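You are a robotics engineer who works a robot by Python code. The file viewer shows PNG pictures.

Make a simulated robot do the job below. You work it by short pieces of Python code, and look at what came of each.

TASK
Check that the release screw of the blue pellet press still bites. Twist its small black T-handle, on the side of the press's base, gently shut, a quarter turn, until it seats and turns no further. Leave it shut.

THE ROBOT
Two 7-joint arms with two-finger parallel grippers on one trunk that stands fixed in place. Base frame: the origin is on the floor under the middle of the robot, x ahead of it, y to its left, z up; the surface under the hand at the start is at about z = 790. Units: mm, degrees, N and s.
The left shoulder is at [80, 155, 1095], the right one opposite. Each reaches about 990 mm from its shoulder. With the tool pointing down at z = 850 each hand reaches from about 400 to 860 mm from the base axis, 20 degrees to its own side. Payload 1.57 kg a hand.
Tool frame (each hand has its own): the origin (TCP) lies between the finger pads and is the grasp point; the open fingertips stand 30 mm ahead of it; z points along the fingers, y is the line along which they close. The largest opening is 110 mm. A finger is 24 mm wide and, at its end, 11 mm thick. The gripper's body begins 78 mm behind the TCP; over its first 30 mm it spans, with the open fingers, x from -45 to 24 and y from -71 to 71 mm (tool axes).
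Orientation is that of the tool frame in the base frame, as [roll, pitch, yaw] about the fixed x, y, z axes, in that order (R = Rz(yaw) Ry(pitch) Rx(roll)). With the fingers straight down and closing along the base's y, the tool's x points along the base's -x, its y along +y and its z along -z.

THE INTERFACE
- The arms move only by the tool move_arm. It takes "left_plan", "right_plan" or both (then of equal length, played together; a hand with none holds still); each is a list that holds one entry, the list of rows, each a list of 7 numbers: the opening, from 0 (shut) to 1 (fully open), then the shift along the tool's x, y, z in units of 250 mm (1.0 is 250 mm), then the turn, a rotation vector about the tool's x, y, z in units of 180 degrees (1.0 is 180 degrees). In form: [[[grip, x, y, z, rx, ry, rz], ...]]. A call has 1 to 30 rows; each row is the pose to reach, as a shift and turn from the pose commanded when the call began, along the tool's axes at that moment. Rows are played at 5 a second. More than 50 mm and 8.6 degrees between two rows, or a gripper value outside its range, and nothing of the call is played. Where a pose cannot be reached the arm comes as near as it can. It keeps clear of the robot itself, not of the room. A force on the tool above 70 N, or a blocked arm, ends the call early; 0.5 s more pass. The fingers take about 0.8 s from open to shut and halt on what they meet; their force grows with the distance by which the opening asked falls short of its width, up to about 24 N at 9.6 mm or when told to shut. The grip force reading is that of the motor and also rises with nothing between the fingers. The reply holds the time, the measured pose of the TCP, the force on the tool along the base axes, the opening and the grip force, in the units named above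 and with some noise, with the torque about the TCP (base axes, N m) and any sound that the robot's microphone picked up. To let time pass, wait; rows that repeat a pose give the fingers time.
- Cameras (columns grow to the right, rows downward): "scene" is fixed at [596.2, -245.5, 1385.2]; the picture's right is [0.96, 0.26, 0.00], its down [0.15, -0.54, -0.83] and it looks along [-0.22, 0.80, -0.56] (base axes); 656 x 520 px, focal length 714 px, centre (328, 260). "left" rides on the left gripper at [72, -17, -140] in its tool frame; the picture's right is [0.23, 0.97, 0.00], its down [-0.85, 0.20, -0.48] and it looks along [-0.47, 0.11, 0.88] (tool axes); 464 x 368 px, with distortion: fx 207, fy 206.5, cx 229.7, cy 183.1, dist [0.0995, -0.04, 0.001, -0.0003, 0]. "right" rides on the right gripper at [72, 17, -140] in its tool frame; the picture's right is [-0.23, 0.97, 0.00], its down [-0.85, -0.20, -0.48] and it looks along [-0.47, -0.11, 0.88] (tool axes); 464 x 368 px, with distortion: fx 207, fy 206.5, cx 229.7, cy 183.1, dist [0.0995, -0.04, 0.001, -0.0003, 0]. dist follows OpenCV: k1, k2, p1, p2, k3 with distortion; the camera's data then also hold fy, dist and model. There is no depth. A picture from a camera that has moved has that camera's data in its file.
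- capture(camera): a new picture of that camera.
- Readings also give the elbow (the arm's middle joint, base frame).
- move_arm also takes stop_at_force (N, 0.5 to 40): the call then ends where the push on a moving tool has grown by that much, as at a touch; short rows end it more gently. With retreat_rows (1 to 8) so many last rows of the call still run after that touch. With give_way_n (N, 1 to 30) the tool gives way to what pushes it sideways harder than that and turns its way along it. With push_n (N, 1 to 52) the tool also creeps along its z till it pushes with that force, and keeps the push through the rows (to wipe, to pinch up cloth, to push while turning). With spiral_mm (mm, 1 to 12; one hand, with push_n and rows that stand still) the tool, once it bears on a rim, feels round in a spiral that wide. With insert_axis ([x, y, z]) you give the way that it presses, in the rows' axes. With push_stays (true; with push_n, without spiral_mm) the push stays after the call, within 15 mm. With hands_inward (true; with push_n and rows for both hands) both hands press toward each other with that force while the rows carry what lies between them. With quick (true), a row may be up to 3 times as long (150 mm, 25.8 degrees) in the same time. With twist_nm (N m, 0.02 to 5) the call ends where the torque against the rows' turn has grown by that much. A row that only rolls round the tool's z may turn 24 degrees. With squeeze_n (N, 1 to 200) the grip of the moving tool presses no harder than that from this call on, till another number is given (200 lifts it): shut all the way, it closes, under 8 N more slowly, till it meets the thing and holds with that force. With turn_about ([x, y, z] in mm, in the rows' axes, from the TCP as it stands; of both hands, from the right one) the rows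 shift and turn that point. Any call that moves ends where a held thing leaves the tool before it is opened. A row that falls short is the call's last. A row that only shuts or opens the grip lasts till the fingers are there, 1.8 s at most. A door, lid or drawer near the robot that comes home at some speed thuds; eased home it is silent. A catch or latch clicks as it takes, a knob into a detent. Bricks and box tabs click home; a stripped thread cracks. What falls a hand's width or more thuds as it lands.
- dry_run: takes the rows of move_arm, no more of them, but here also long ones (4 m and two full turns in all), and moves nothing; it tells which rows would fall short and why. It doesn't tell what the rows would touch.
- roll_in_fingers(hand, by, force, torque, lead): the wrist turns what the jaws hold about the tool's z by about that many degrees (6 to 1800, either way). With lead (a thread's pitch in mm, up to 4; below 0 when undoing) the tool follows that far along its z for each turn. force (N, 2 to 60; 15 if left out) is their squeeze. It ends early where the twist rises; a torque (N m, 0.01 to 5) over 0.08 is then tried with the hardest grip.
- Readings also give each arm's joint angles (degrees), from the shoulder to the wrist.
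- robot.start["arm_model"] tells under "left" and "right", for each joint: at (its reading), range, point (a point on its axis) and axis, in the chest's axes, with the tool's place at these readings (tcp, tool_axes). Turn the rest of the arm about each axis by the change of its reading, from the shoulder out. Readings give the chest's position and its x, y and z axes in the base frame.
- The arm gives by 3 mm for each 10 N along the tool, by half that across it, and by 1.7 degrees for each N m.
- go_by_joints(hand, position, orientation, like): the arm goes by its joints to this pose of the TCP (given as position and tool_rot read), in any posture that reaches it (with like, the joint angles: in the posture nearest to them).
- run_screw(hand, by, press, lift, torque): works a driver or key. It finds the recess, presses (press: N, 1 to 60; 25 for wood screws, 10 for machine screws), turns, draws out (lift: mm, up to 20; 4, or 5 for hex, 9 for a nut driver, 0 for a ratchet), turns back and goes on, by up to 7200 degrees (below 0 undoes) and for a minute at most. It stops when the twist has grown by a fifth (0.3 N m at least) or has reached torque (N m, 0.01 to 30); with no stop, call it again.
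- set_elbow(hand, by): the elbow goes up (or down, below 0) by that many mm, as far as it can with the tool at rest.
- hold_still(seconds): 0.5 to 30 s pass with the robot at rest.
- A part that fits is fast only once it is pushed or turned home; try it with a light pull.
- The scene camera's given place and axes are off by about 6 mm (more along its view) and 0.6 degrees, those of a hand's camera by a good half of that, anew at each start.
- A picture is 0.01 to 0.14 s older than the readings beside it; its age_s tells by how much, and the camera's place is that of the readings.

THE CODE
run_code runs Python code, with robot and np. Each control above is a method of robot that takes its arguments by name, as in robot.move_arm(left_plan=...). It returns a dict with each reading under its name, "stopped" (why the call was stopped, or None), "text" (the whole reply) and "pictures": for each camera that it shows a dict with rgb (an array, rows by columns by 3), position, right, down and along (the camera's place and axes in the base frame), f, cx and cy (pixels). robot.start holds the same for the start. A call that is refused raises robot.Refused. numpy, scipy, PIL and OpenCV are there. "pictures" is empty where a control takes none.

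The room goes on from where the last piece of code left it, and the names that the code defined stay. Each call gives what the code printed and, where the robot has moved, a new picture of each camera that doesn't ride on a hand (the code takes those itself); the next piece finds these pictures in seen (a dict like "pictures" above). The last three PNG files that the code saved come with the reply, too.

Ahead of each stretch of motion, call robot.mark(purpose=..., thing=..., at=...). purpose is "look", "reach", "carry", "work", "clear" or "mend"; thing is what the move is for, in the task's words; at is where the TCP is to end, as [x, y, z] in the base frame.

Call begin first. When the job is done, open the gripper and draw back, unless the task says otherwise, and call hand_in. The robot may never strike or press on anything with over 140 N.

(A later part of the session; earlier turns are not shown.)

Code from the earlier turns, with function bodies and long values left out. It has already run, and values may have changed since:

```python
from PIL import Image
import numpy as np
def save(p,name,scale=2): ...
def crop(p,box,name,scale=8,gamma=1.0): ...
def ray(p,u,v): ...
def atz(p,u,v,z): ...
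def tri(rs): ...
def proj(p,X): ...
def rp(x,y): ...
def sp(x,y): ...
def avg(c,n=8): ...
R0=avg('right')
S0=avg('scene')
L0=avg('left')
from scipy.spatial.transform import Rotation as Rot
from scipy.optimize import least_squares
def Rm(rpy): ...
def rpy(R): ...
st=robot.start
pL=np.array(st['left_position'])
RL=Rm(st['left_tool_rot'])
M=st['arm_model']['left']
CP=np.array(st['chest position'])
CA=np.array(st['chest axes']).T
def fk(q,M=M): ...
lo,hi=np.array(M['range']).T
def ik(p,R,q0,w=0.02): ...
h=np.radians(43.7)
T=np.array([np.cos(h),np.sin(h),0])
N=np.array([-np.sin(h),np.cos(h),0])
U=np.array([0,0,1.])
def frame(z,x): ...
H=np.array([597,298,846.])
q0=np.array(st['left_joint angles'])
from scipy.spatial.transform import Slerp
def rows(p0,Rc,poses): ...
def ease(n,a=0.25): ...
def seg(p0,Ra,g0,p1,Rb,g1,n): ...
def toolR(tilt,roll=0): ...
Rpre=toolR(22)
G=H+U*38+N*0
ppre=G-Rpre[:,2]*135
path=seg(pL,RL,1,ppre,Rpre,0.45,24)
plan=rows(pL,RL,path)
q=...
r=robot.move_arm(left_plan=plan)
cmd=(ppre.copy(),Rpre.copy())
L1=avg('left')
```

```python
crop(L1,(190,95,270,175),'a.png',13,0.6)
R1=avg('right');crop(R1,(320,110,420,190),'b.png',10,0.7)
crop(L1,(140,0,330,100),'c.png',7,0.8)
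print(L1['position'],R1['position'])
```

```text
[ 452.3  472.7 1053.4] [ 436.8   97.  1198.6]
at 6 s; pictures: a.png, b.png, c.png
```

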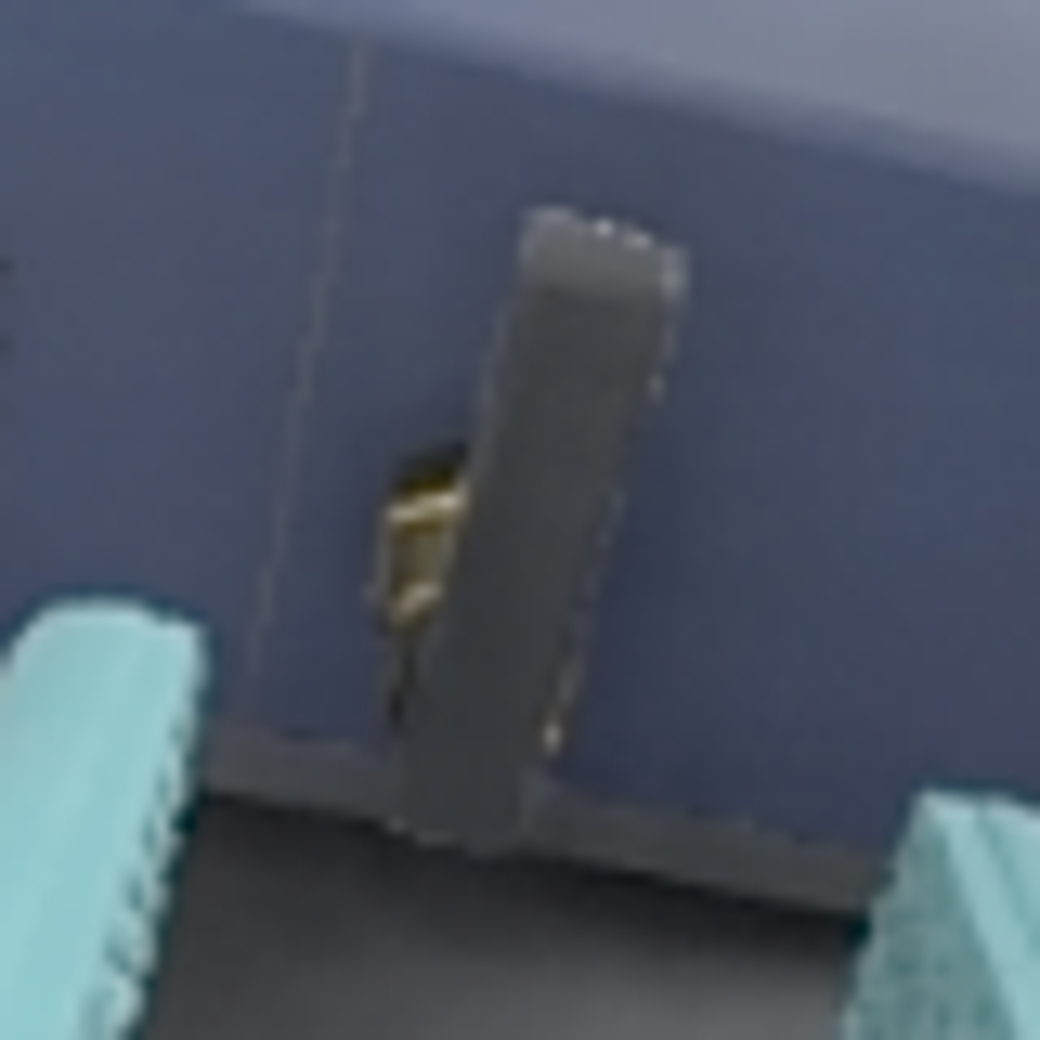

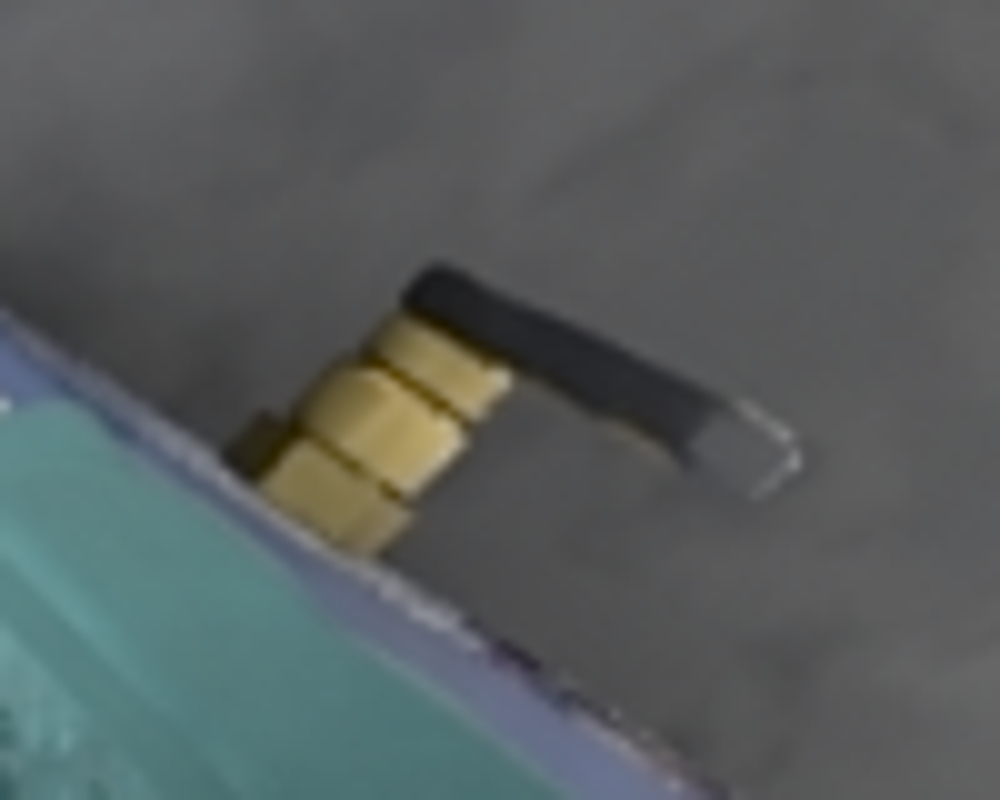

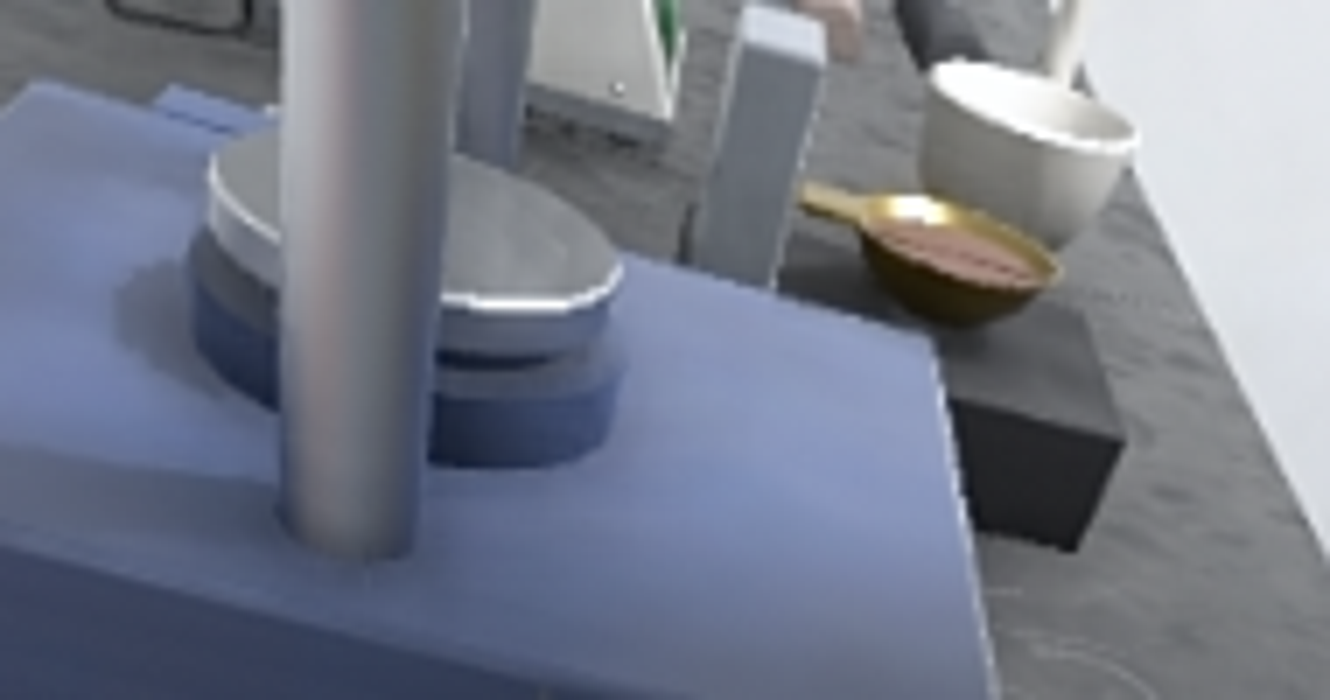

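```python
def lp(x,y): return (190+x/13-.5,95+y/13-.5)
def tnz(X): return np.array([X@T,X@N,X[2]])
def W(t,n,z): return T*t+N*n+U*z
def atn(p,u,v,n):
    o,d=ray(p,u,v); return o+d*(n-o@N)/(d@N)
def att(p,u,v,t):
    o,d=ray(p,u,v); return o+d*(t-o@T)/(d@T)
rl=ray(L1,*lp(603,255));rr=ray(R1,*rp(741,450));rs=ray(S0,*sp(392,203))
for s in ([rl,rr,rs],[rl,rr],[rl,rs]):
    x,e=tri(s);print('top',x,tnz(x),e)
x,e=tri([ray(L1,852/3-.5,337/3-.5),ray(S0,*sp(250,482))]);print('top front corner',tnz(x),e)
x,e=tri([ray(L1,262/3-.5,186/3-.5),ray(S0,1295/2,662/2),ray(R0,200+1232/5-.5,90+690/5-.5)]);print('top back corner',tnz(x),e)
x,e=tri([ray(L1,846/3-.5,492/3-.5),ray(S0,*sp(28,925)),ray(R0,200+468/5-.5,90+172/5-.5)]);print('low front corner',tnz(x),e)
x,e=tri([ray(L1,1320/3-.5,845/3-.5),ray(S0,245/2,995/2),ray(L0,270/3,150/3)]);print('table corner',tnz(x),e)
for z in (905,):
    a=atz(L1,262/3-.5,186/3-.5,z);b=atz(L1,852/3-.5,337/3-.5,z);d=a-b;print(tnz(a),tnz(b),np.degrees(np.arctan2(d[1],d[0])))
a=atz(L1,0,657/3,790);b=atz(L1,1320/3,845/3,790);d=a-b;print(tnz(a),tnz(b),np.degrees(np.arctan2(d[1],d[0])))
for n0 in (-196,-200):
    print('n0',n0)
    for nm,uv,dn in [('topL',(520,278),4),('topR',(682,305),4),('botL',(398,828),4),('botR',(518,855),4),('hexL',(372,590),-25),('hex top',(470,440),-38),('collarR',(555,740),-5),('collarL',(388,700),-5)]:
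        print(nm,tnz(atn(L1,*lp(*uv),n0+dn)))
for t0 in (637,639):
    for nm,uv in [('collar a',(378,335)),('collar b',(503,398)),('mid a',(305,395)),('mid b',(450,470)),('collar c',(441,366)),('mid c',(378,432)),('top',(741,450))]:
        print(t0,nm,tnz(att(R1,*rp(*uv),t0)))
    print('bottom',tnz(att(R1,*rp(415,278),t0-7)))
```

```text
top [596.09 296.91 914.42] [ 636.08 -197.17  914.42] [1.1, 2.8, 3.8]
top [595.28 295.53 912.91] [ 634.54 -197.61  912.91] [0.7, 0.7]
top [596.44 298.17 915.61] [ 637.21 -196.5   915.61] [2.4, 2.4]
top front corner [ 571.83 -238.46  909.91] [3.1, 3.1]
top back corner [ 825.58 -237.67  908.22] [3.3, 3.8, 2.8]
low front corner [ 530.04 -241.45  813.03] [0.3, 2.8, 3.0]
table corner [297.63 -85.17 790.04] [4.7, 2.2, 5.6]
[ 824.64 -241.26  905.  ] [ 566.75 -244.73  905.  ] 44.4706894746888
[866.64 -74.86 790.  ] [296.23 -89.66 790.  ] 45.18657840867461
n0 -196
topL [ 642.33 -192.    912.66]
topR [ 627.25 -192.    913.89]
botL [ 641.08 -192.    841.42]
botR [ 627.15 -192.    841.27]
hexL [ 649.05 -221.    850.08]
hex top [ 641.41 -234.    864.05]
collarR [ 625.81 -201.    851.32]
collarL [ 645.1  -201.    851.72]
n0 -200
topL [ 642.12 -196.    910.12]
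topR [ 626.77 -196.    911.37]
botL [ 640.86 -196.    837.58]
botR [ 626.67 -196.    837.44]
hexL [ 648.98 -225.    846.83]
hex top [ 641.23 -238.    861.17]
collarR [ 625.33 -205.    847.8 ]
collarL [ 644.95 -205.    848.21]
637 collar a [ 637.   -206.55  829.33]
637 collar b [ 637.   -205.72  865.37]
637 mid a [ 637.   -220.83  826.69]
637 mid b [ 637.   -218.65  869.41]
637 collar c [ 637.   -206.01  848.18]
637 mid c [ 637.   -219.56  849.21]
637 top [ 637.   -196.93  909.2 ]
bottom [ 630.   -196.84  835.3 ]
639 collar a [ 639.   -206.36  826.43]
639 collar b [ 639.   -205.51  862.75]
639 mid a [ 639.   -220.74  823.76]
639 mid b [ 639.   -218.54  866.82]
639 collar c [ 639.   -205.81  845.42]
639 mid c [ 639.   -219.47  846.46]
639 top [ 639.   -196.66  906.92]
bottom [ 632.   -196.56  832.36]
at 6 s; pictures: none, as the robot has not moved
```

```python
AX=W(634.7,-197.5,849.5)
h2=np.radians(44.2);D=np.array([np.sin(h2),-np.cos(h2),0])   # into the press
Rg=Rot.from_rotvec(U*np.radians(-7.5)).as_matrix()@toolR(20)
pg=AX+U*40-Rg[:,2]*13
def turned(p,R,a):
    Gm=Rot.from_rotvec(D*np.radians(a)).as_matrix(); return AX+Gm@(p-AX),Gm@R
body=np.array([[x,y,z] for x in (-24,24) for y in (-56,56) for z in (-72,-130)]+[[-48,y,z] for y in(-30,30) for z in (-90,-140)]+[[95,y,z] for y in (-40,5) for z in(-120,-165)])
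tips=np.array([[x,y,30] for x in (-12,12) for y in (-28,28)])
q=np.array(r['left_joint angles'])
for a in (0,30,60,75,90,100):
    p,R=turned(pg,Rg,a);q,e=ik(p,R,q)
    print(a,p,R[:,2],'lowest',(body@R.T+p)[:,2].min().round(1),'tip n',((tips@R.T+p)@N).min().round(1),q.round(0),round(e,1))
```

```text
0 [588.1  305.57 893.95] [ 0.55 -0.76 -0.34] lowest 879.6 tip n -221.1 [ 28.  51. -20. 104.  82.  80.  20.] 0.0
30 [572.01 289.92 888.84] [ 0.69 -0.63 -0.36] lowest 868.2 tip n -221.3 [ 26.  47. -21. 118.  95.  76. -20.] 0.0
60 [559.9  278.15 873.2 ] [ 0.81 -0.51 -0.28] lowest 835.4 tip n -221.5 [ 25.  51. -21. 126. 110.  82. -61.] 0.0
75 [556.42 274.77 862.65] [ 0.86 -0.46 -0.21] lowest 819.8 tip n -221.6 [ 26.  55. -21. 128. 115.  89. -81.] 0.0
90 [555.02 273.4  851.2 ] [ 0.89 -0.43 -0.13] lowest 804.0 tip n -221.7 [ 26.  61. -20. 127. 119.  97. -98.] 0.0
100 [555.29 273.67 843.46] [ 0.91 -0.42 -0.07] lowest 788.8 tip n -221.7 [  26.   64.  -20.  125.  120.  101. -109.] 0.0
at 6 s; pictures: none, as the robot has not moved
```

```python
Rg=Rot.from_rotvec(U*np.radians(-9.5)).as_matrix()@toolR(16)
pg=AX+U*39-Rg[:,2]*13
for a in (0,90,95,100):
    p,R=turned(pg,Rg,a);print(a,(body@R.T+p)[:,2].min().round(1))
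path=seg(cmd[0],cmd[1],0.45,pg,Rg,0.36,12)
robot.mark(purpose="reach",thing="black T-handle of the release screw",at=[float(v) for v in pg])
r=robot.move_arm(left_plan=rows(*cmd,path));print(r['text'])
cmd=(pg.copy(),Rg.copy())
L2=avg('left');crop(L2,(0,0,464,368),'a.png',3,0.8);crop(L2,(180,110,290,220),'b.png',10,0.6)
R2=avg('right');crop(R2,(310,80,440,190),'c.png',8,0.7)
```

```text
0 870.8
90 807.4
95 800.1
100 793.2
clock: 8.6
left_position: [587.2, 304.4, 893.1]
left_tool_rot: [178.9, -74.0, -54.5]
left_wrist_force: [0.2, -0.4, 0.1]
left_ft_torque: [0.01, -0.02, 0.01]
left_opening: 39.8
left_grip_force: 0.1
left_joint angles: [29.9, 52.8, -18.9, 102.7, 81.9, 84.5, 19.1]
left_elbow: [365.5, 366.4, 1271.3]
right_position: [507.8, 79.1, 1059.7]
right_tool_rot: [-179.8, -0.1, 180.0]
right_wrist_force: [-0.3, 0.5, 0.0]
right_ft_torque: [0.0, 0.01, 0.02]
right_opening: 110.2
right_grip_force: 0.0
right_joint angles: [-32.1, 23.9, -0.4, 102.0, -9.0, 59.2, 36.7]
right_elbow: [244.6, -106.2, 1451.2]
left joints allow a turn about the tool's z of: [190.0, -150.0]
chest position: [84.4, 0.3, 1095.9]
chest axes: [[1.0, 0.0, -0.0033], [0.0, 1.0, -0.0012], [0.0033, 0.0012, 1.0]]
at 9 s; pictures: scene, a.png, b.png, c.png
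```

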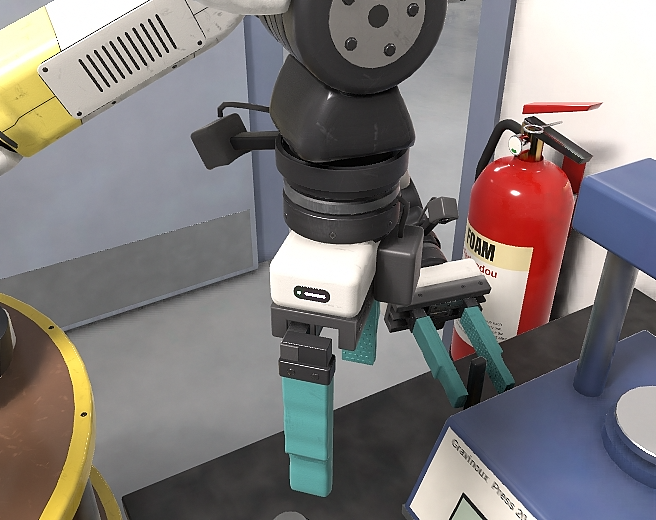

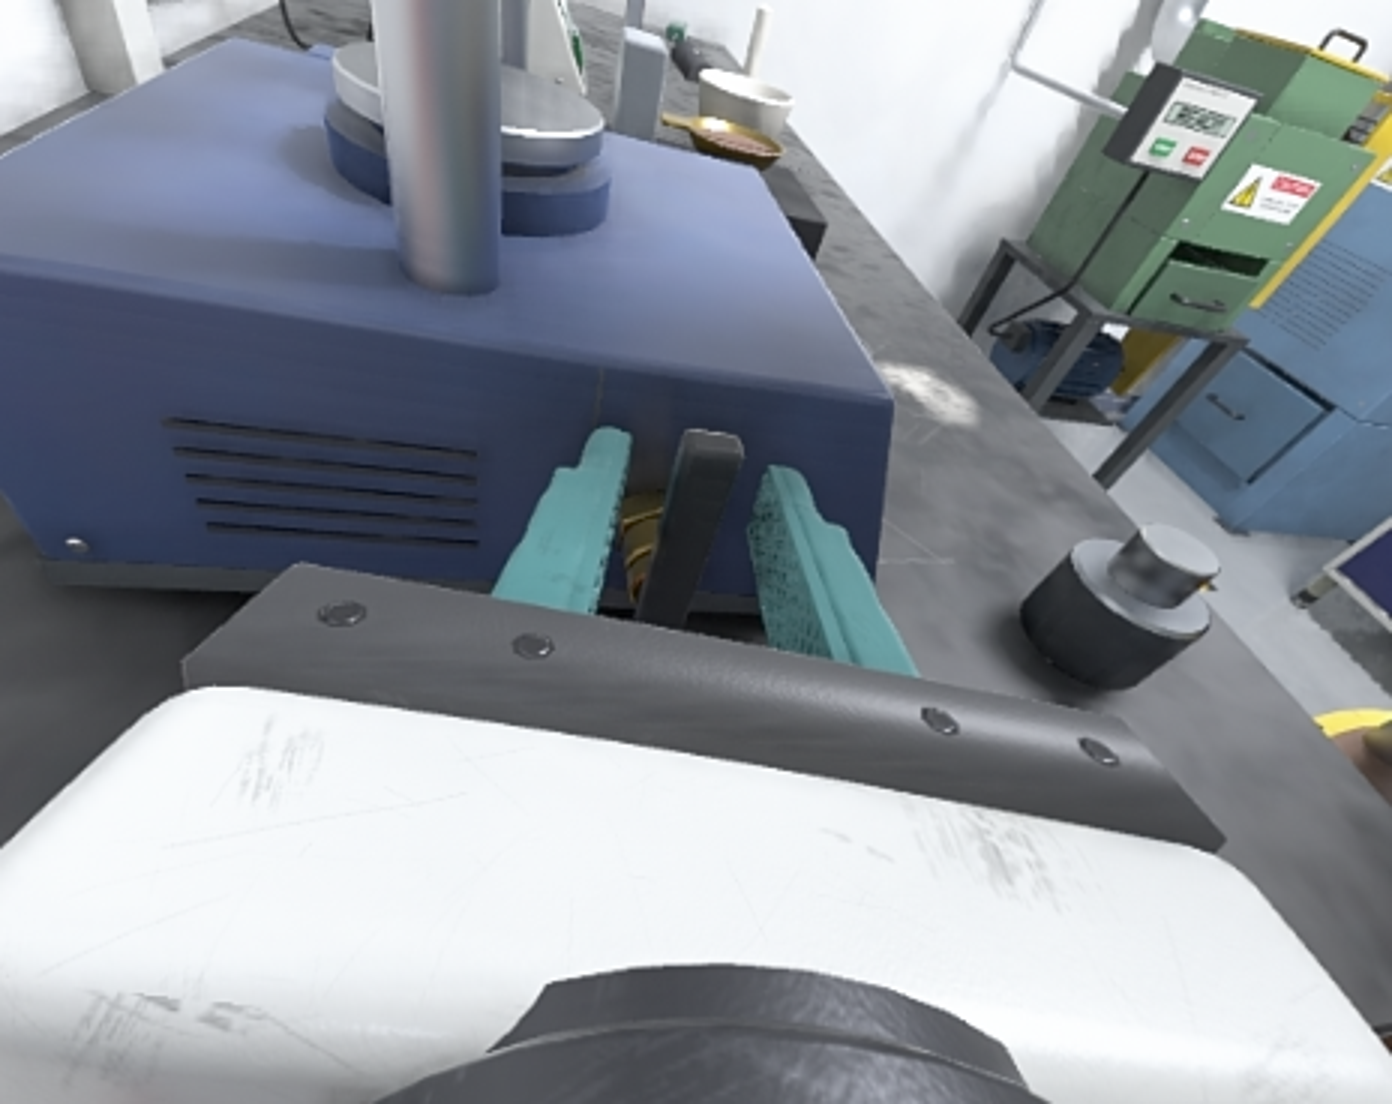

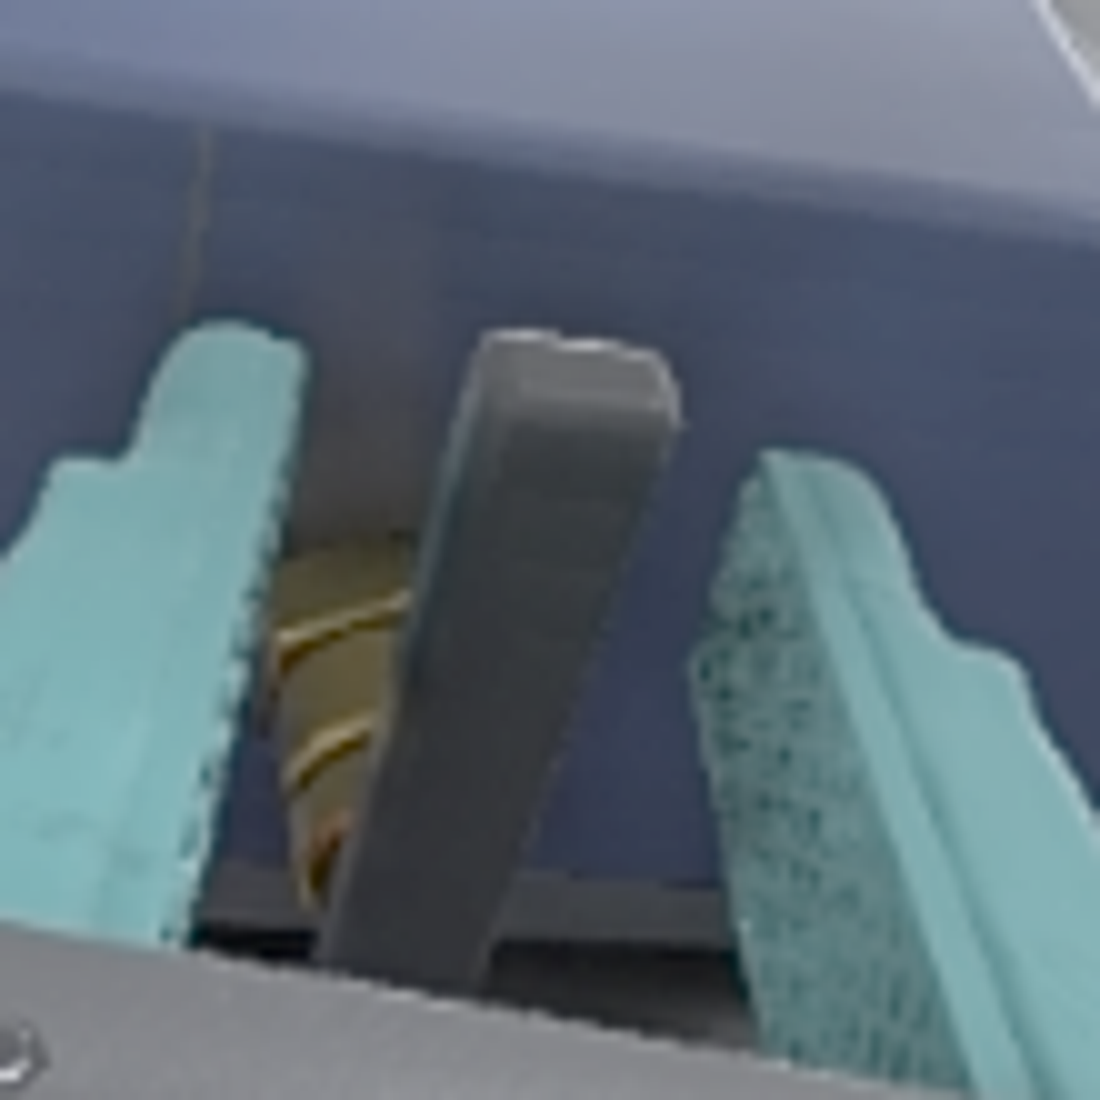

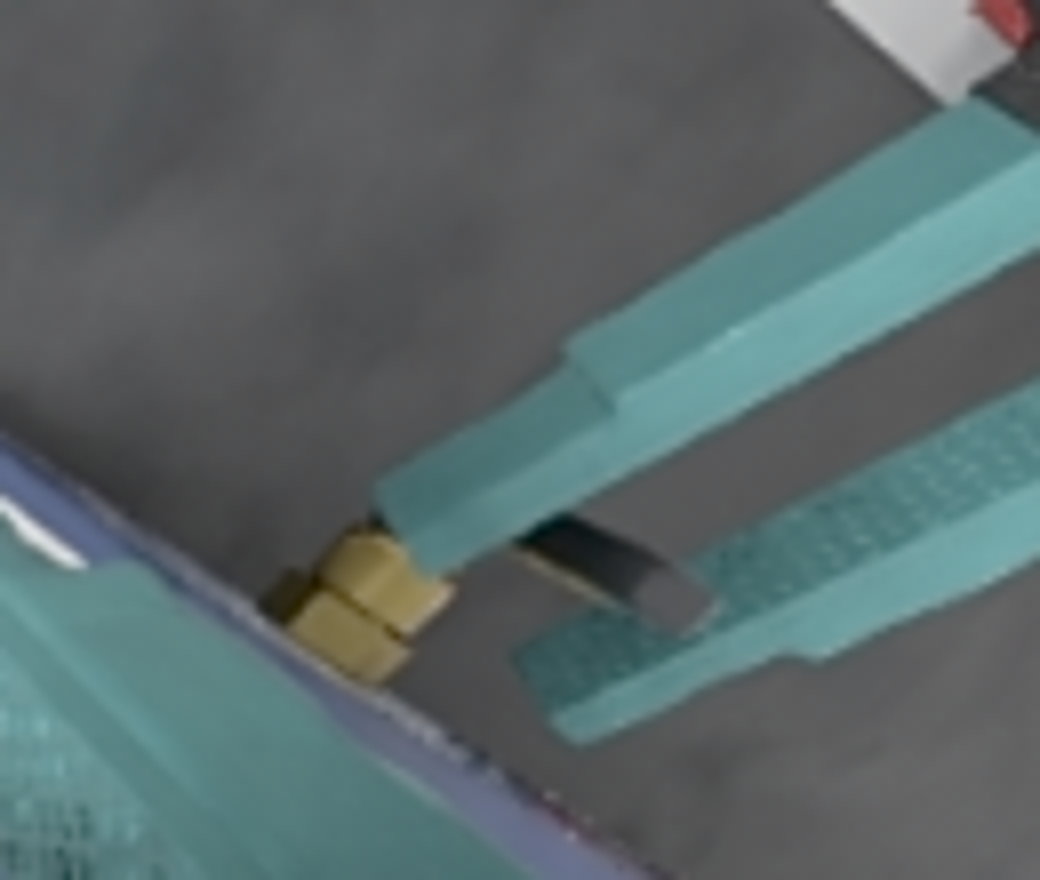

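```python
def lp2(x,y): return (180+x/10-.5,110+y/10-.5)
pm=np.array(r['left_position']);Rmeas=Rm(r['left_tool_rot'])
x,e=tri([ray(L2,*lp2(575,372)),rl,rr]);print(tnz(x),e,'tool',Rmeas.T@(x-pm))
for uv in [(305,345),(765,452)]:
    o,d=ray(L2,*lp2(*uv));o=Rmeas.T@(o-pm);d=Rmeas.T@d;print('tip',o+d*(30-o[2])/d[2])
yy=(Rmeas.T@(x-pm))[1]
if abs(yy)<2.5:
    robot.mark(purpose="work",thing="black T-handle of the release screw",at=[float(v) for v in turned(pg,Rg,90)[0]])
    r=robot.move_arm(left_plan=[[[0,0,0,0,0,0,0]]*2],squeeze_n=12)
    def show(r):
        print(r['stopped']);print('\n'.join(l for l in r['text'].split('\n') if not l.startswith(('right_','chest'))))
    show(r)
```

```text
[ 634.4  -197.97  913.71] [1.2, 0.7, 1.2] tool [23.19 -1.45  6.1 ]
tip [ 13.91 -21.97  30.  ]
tip [13.57 18.73 30.  ]
None
clock: 10.3
left_position: [587.9, 306.3, 891.3]
left_tool_rot: [179.9, -74.3, -55.9]
left_wrist_force: [-1.6, 1.0, -0.3]
left_mean force: [-0.31, 0.29, 0.04]
left_ft_torque: [0.04, 0.0, 0.0]
left_opening: 17.4
left_grip_force: 12.3
left_joint angles: [30.1, 53.0, -18.7, 102.4, 81.6, 84.8, 18.9]
left_elbow: [364.7, 365.9, 1266.5]
left joints allow a turn about the tool's z of: [190.0, -150.0]
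at 10 s; pictures: scene
```

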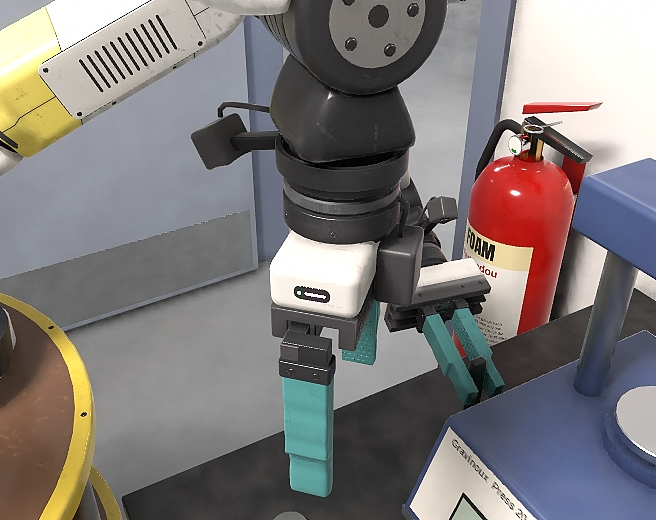

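```python
def state(r):
    p=np.array(r['left_position']);R=Rm(r['left_tool_rot'])
    F=np.array(r.get('left_mean force',r['left_wrist_force']));Tq=np.array(r['left_ft_torque'])
    a=np.degrees(Rot.from_matrix(R@Rg.T).as_rotvec()@D)
    er=Rot.from_rotvec(D*np.radians(a)).apply(U);et=np.cross(D,er)
    print('angle',round(a,1),'pos err',p-turned(pg,Rg,a)[0],'F r,t,ax',np.array([F@er,F@et,F@D]),'axis torque',round(float((Tq+np.cross((p-AX)/1000,F))@D),3))
    return a
path=[(0,*turned(pg,Rg,72*s)) for s in ease(20,0.2)]
r=robot.move_arm(left_plan=rows(*cmd,path),stop_at_force=12);show(r);a=state(r)
L3=avg('left',4);crop(L3,(0,0,464,368),'a.png',3,0.8)
R3=avg('right',4);crop(R3,(270,30,440,190),'c.png',6,0.7)
```

```text
None
clock: 14.7
left_position: [557.6, 275.7, 864.2]
left_tool_rot: [-104.5, -14.8, -119.5]
left_wrist_force: [-1.1, 1.0, -0.3]
left_ft_torque: [-0.14, 0.18, 0.14]
left_opening: 17.3
left_grip_force: 11.8
left_joint angles: [30.5, 52.5, -15.9, 125.3, 107.4, 82.1, -75.8]
left_elbow: [361.1, 364.4, 1272.4]
left joints allow a turn about the tool's z of: [100.0, -250.0]
angle 71.8 pos err [-0.62 -1.11 -0.66] F r,t,ax [-0.01  0.31 -1.48] axis torque -0.213
at 15 s; pictures: scene, a.png, c.png
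```

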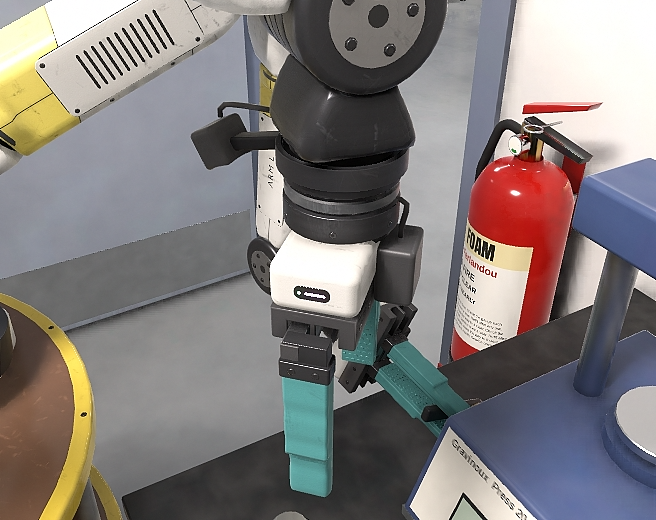

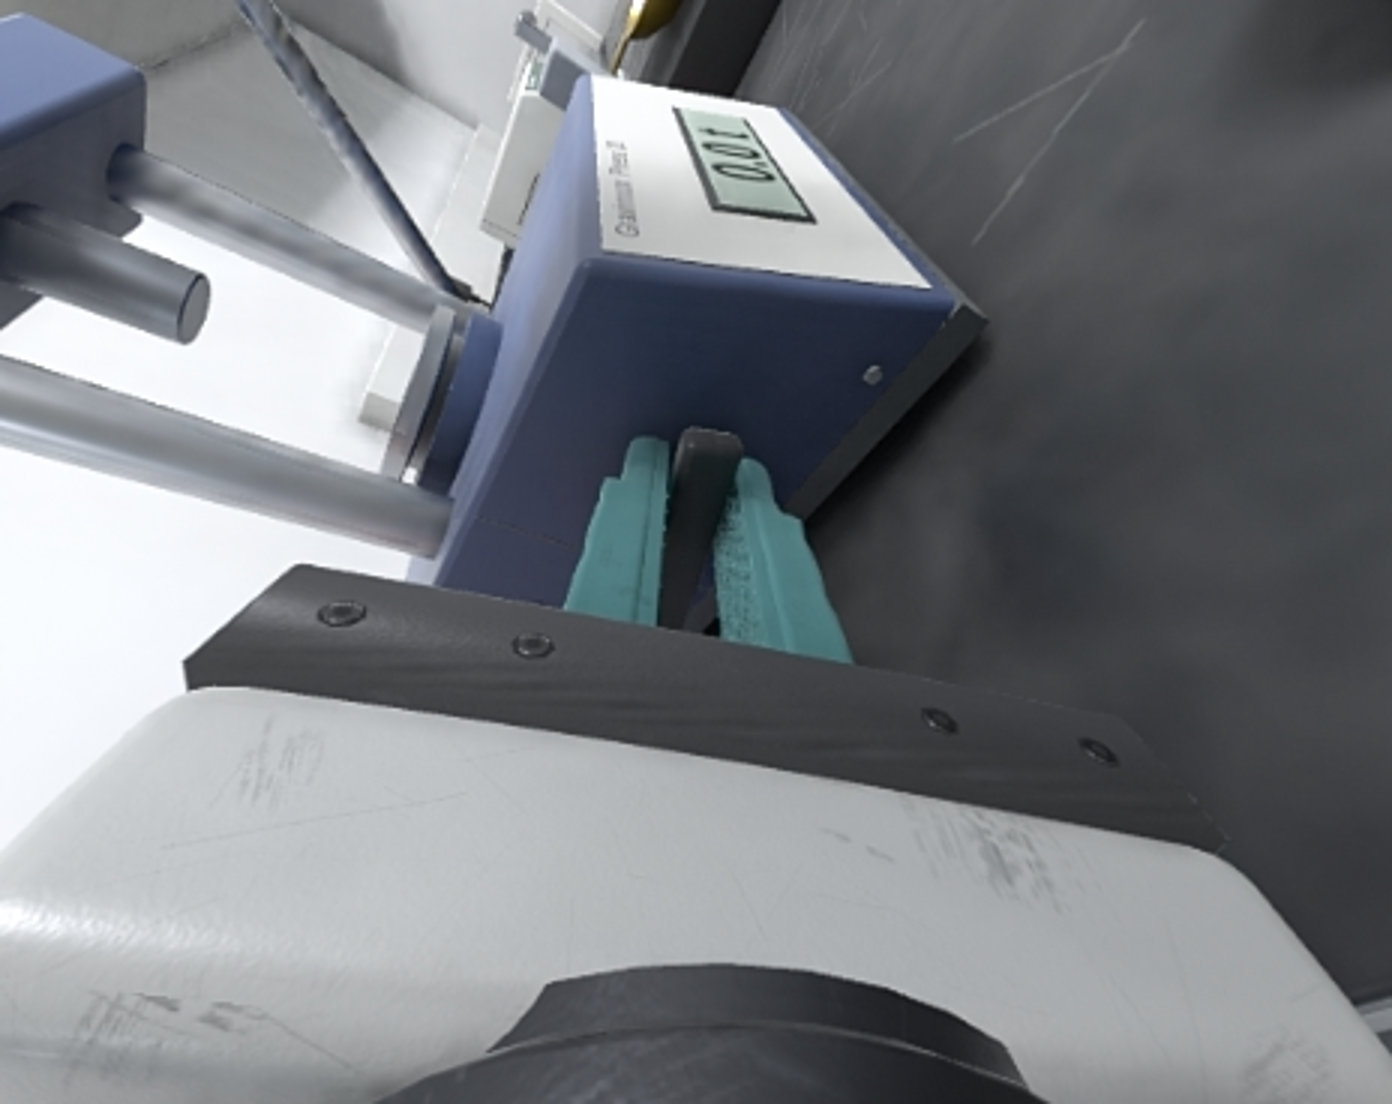

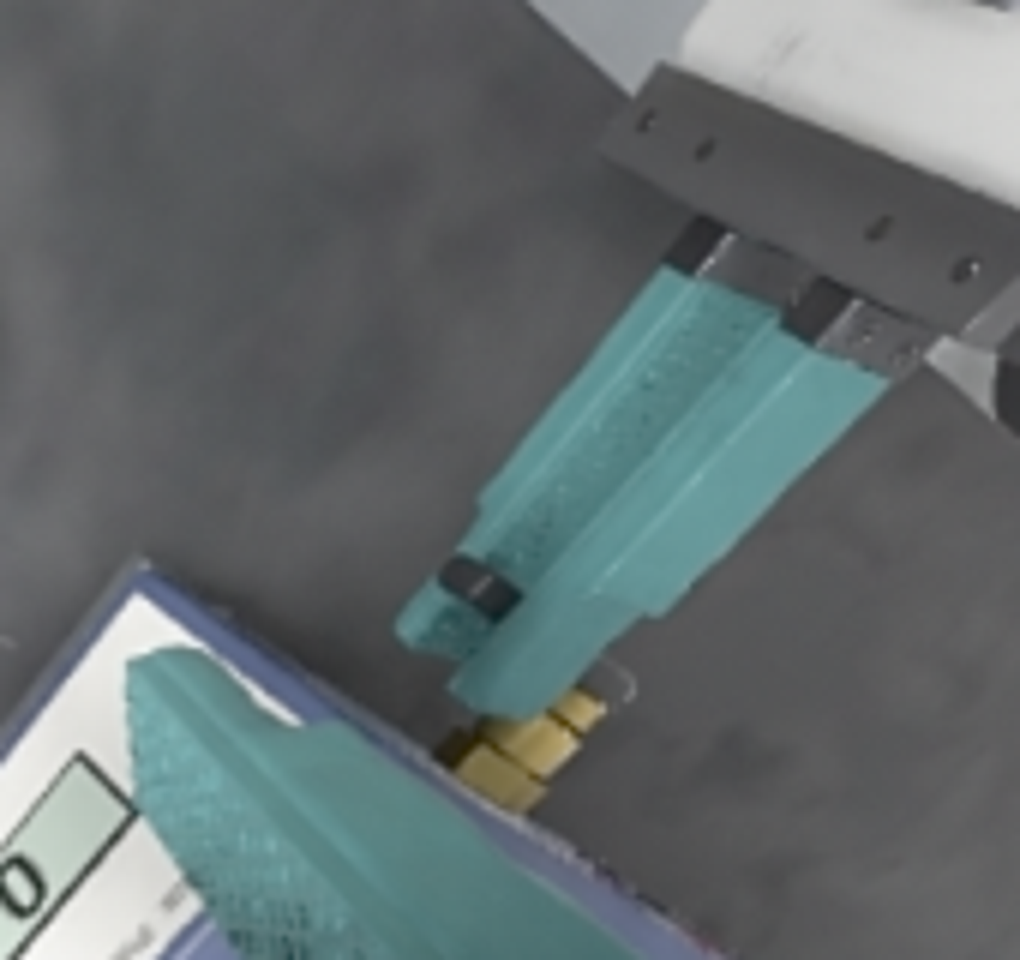

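```python
cmd=turned(pg,Rg,72)
angs=[74,76.5,79,81.5,83.5,85]+list(np.arange(86,96.1,1.0))
path=[(0,*turned(pg,Rg,a)) for a in angs]
r=robot.move_arm(left_plan=rows(*cmd,path),stop_at_force=7,twist_nm=0.3);show(r);a=state(r)
L4=avg('left',4);crop(L4,(0,0,464,368),'a.png',3,0.8)
R4=avg('right',4);crop(R4,(270,30,440,190),'c.png',6,0.7)
```

```text
stopped in row 17 (left hand): the force on the tool changed by as much as was asked; the commanded pose now lies on the row's line, as far along as the tool got
clock: 19.3
left_position: [556.0, 273.7, 850.8]
left_tool_rot: [-98.3, 6.4, -119.9]
left_wrist_force: [-0.9, 1.5, 0.1]
left_ft_torque: [-0.29, 0.15, 0.02]
left_opening: 19.0
left_grip_force: 13.6
left_joint angles: [31.5, 58.4, -14.7, 125.7, 112.7, 90.3, -102.9]
left_elbow: [377.1, 372.2, 1237.1]
left joints allow a turn about the tool's z of: [80.0, -280.0]
stopped in row 17 (left hand): the force on the tool changed by as much as was asked; the commanded pose now lies on the row's line, as far along as the tool got
angle 93.9 pos err [-0.17 -1.12  2.01] F r,t,ax [-0.41 -0.07 -1.7 ] axis torque -0.315
at 19 s; pictures: scene, a.png, c.png
```

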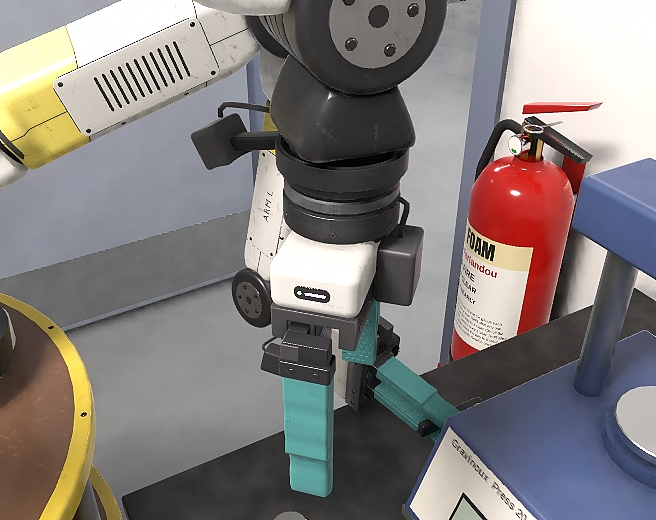

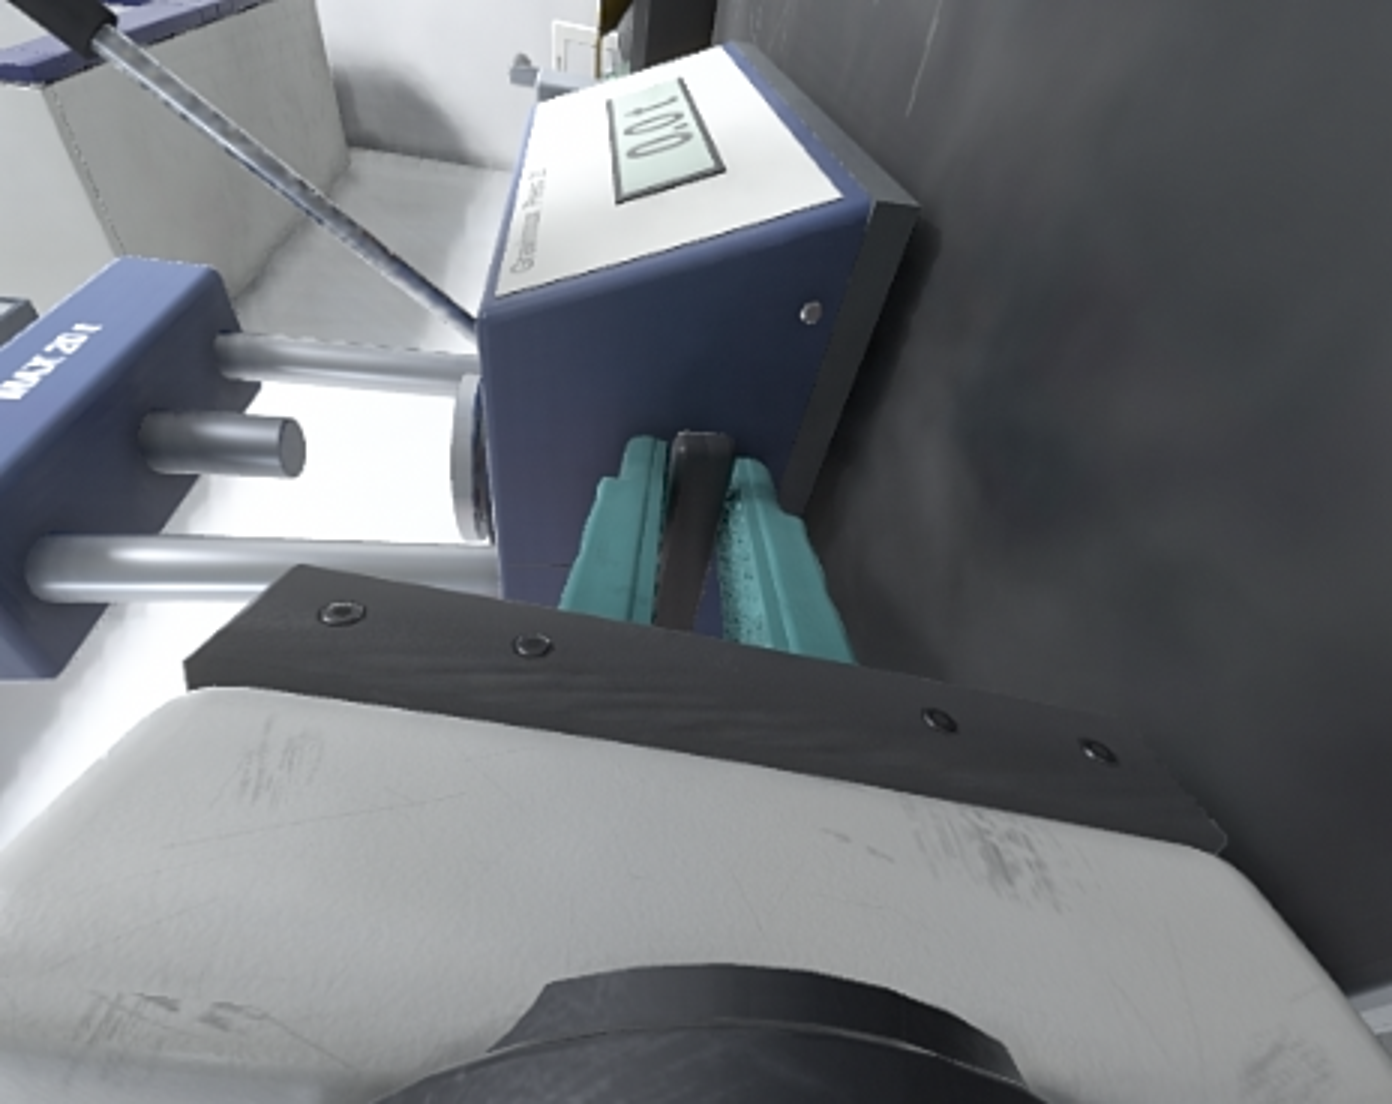

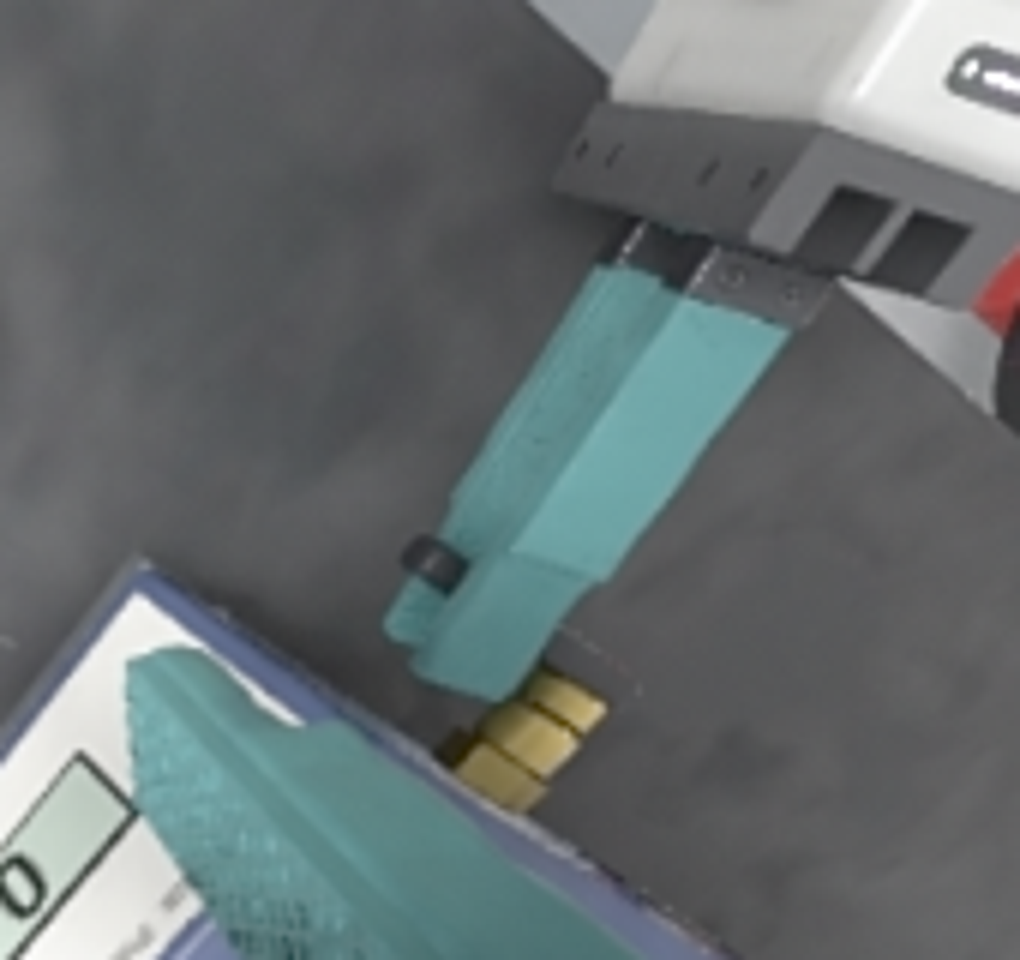

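```python
L4=avg('left',10);crop(L4,(180,110,290,220),'b.png',10,0.5)
x,e=tri([ray(L4,703/3-.5,443/3-.5),ray(R4,270+422/6-.5,30+553/6-.5)]);print('end',tnz(x),e,'angle',np.degrees(np.arctan2(-(x-AX)@T,(x-AX)[2])))
for uv in [(672,452),(733,456),(652,622),(694,628)]:
    print(tnz(atn(L4,uv[0]/3-.5,uv[1]/3-.5,-193.5)))
pm=np.array(r['left_position']);Rmeas=Rm(r['left_tool_rot'])
print('body lowest',(body@Rmeas.T+pm)[:,2].min(),Rmeas)
```

```text
end [ 570.36 -198.96  852.51] [0.1, 0.1] angle 87.31857827648683
[ 569.41 -193.5   860.63]
[ 569.44 -193.5   845.99]
[ 635.16 -193.5   858.01]
[ 638.01 -193.5   844.34]
body lowest 803.3855149299943 [[-0.5  -0.07  0.87]
 [-0.86  0.17 -0.48]
 [-0.11 -0.98 -0.14]]
at 19 s; pictures: b.png
```

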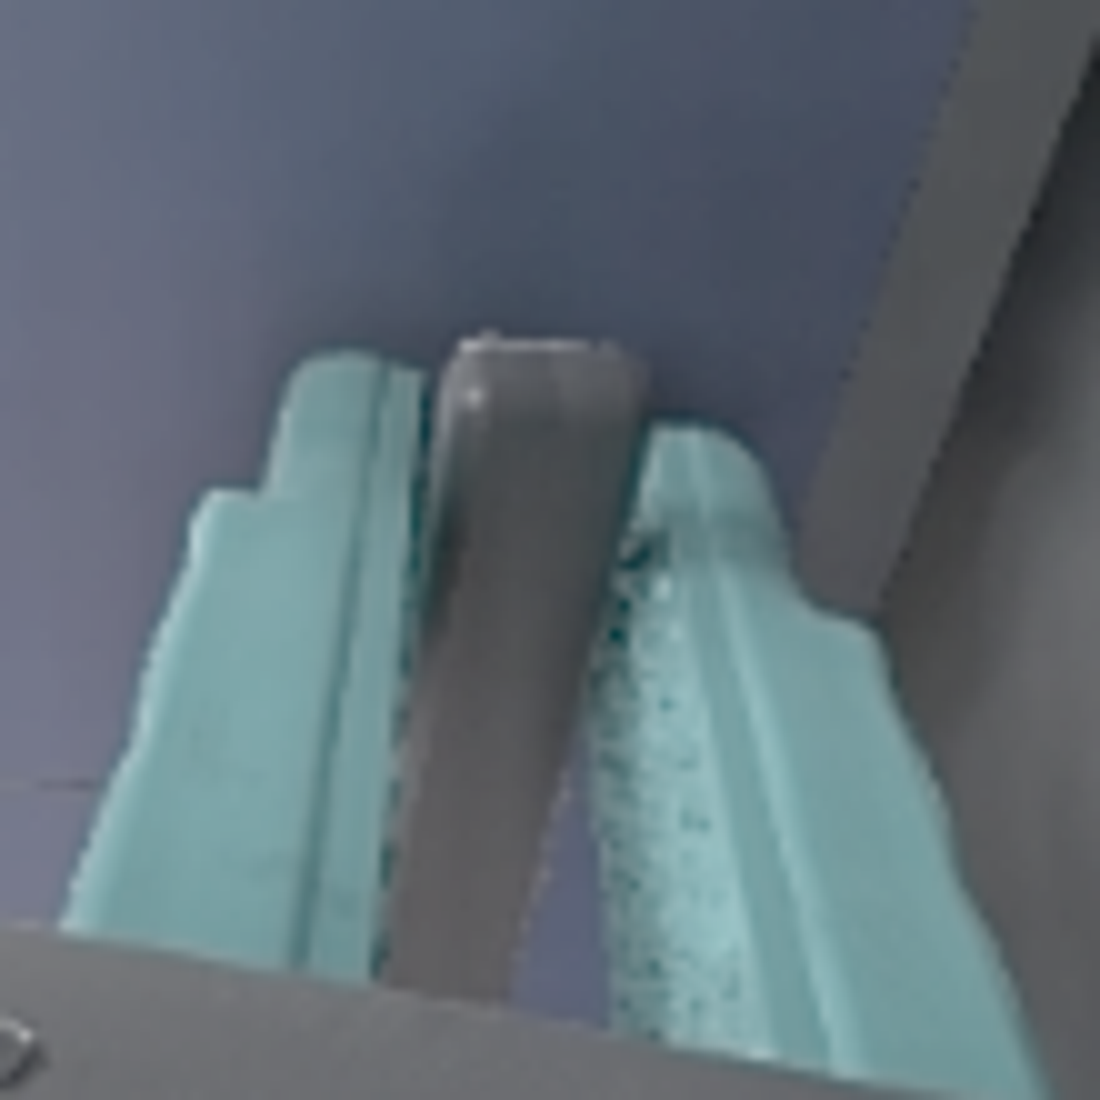

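```python
from scipy.ndimage import map_coordinates,gaussian_filter1d
def projm(p,X):
    d=X-p['position'];x=d@p['right'];y=d@p['down'];z=d@p['along'];x=x/z;y=y/z
    k1,k2,p1,p2,k3=p['dist'];r2=x*x+y*y;f=1+k1*r2+k2*r2*r2
    return p['cx']+p['f']*(x*f+2*p1*x*y+p2*(r2+2*x*x)),p['cy']+p['fy']*(y*f+p1*(r2+2*y*y)+2*p2*x*y)
def rect(p,n,t0,t1,z0,z1,s=0.2):
    tt=np.arange(t0,t1,-s);zz=np.arange(z0,z1,-s)
    X=tt[None,:,None]*T+zz[:,None,None]*U+n*N
    u,v=projm(p,X)
    return np.stack([map_coordinates(p['rgb'][...,c],[v,u],order=3) for c in range(3)],-1).clip(0,255),tt,zz
def edge(p,n,t0,t1,z0,z1,fn):
    im,tt,zz=rect(p,n,t0,t1,z0,z1,0.1);g=np.abs(gaussian_filter1d(fn(im),4,axis=0,order=1));z=zz[g.argmax(0)]
    c=np.polyfit(tt,z,1);return round(90+np.degrees(np.arctan(c[0])),2),z.mean().round(2),np.std(z-np.polyval(c,tt)).round(2)
im,tt,zz=rect(L4,-195,650,550,885,820,0.1)
im=((im/255)**.5*255).astype('uint8');im[::100,::4]=255
Image.fromarray(im).save('a.png')
print('upper',edge(L4,-194,625,595,863,855,lambda a:a[...,1]))
print('lower',edge(L4,-194,595,575,849,842,lambda a:a[...,1]))
print('plinth',edge(L4,-240,625,545,815,795,lambda a:a[...,2]-a[...,0]))
```

```text
upper (np.float64(87.04), np.float64(859.63), np.float64(0.22))
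lower (np.float64(85.27), np.float64(843.98), np.float64(0.92))
plinth (np.float64(89.84), np.float64(812.44), np.float64(0.46))
at 19 s; pictures: a.png
```

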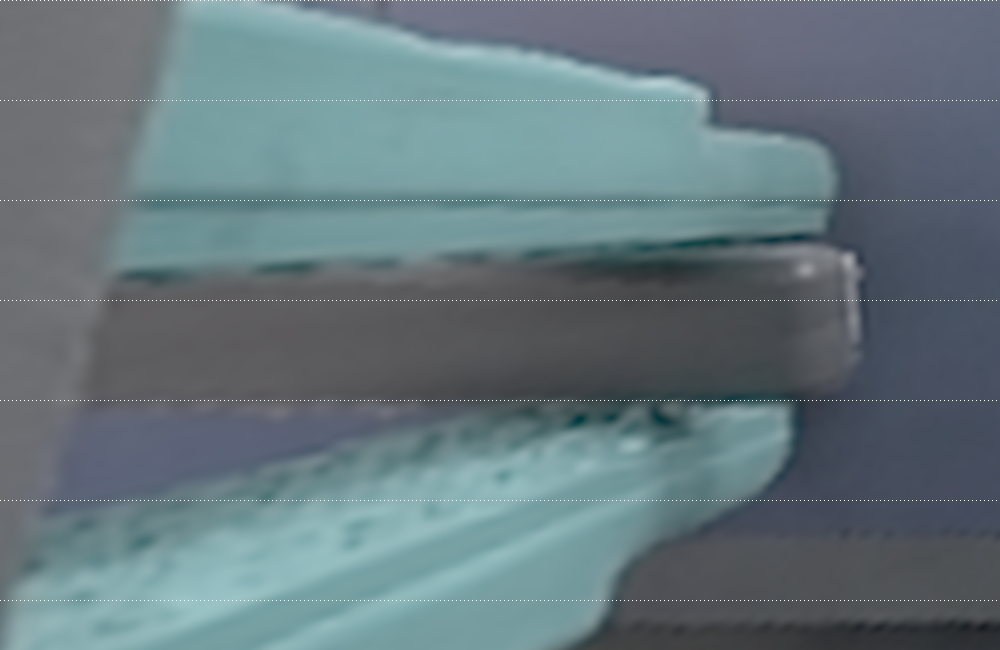

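```python
pe=pm-Rmeas[:,2]*130+U*35
robot.mark(purpose="clear",thing="black T-handle of the release screw",at=[float(v) for v in pe])
path=[(0.5,pm,Rmeas)]
for s in ease(12):
    path.append((0.5,pm-Rmeas[:,2]*130*s+U*35*max(0,(s-0.25)/0.75)**1.6,Rmeas))
q,e=ik(pe,Rmeas,np.array(r['left_joint angles']));print(q,e)
plan=rows(pm,Rmeas,path);d=robot.dry_run(left_plan=plan)['text'];print(d)
if 'every row' in d:
    r=robot.move_arm(left_plan=plan);show(r)
    L5=avg('left',10);crop(L5,(0,0,464,368),'a.png',3,0.8)
    im,tt,zz=rect(L5,-195,670,540,915,790,0.125)
    im=((im/255)**.5*255).astype('uint8');im[::80,::4]=255
    Image.fromarray(im).save('b.png')
    R5=avg('right',6);crop(R5,(200,30,440,230),'c.png',5,0.7)
```

```text
[  41.41   50.54  -25.61  132.7    94.06   96.88 -103.59] 0.002382592205093616
every row is in reach
None
clock: 22.7
left_position: [441.6, 334.9, 904.2]
left_tool_rot: [-98.0, 7.3, -119.7]
left_wrist_force: [-0.4, -0.3, -0.2]
left_ft_torque: [-0.01, 0.02, -0.02]
left_opening: 54.8
left_grip_force: 0.0
left_joint angles: [41.8, 50.7, -25.5, 133.7, 93.9, 97.3, -105.8]
left_elbow: [312.9, 416.6, 1275.8]
left joints allow a turn about the tool's z of: [60.0, -270.0]
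at 23 s; pictures: scene, a.png, b.png, c.png
```

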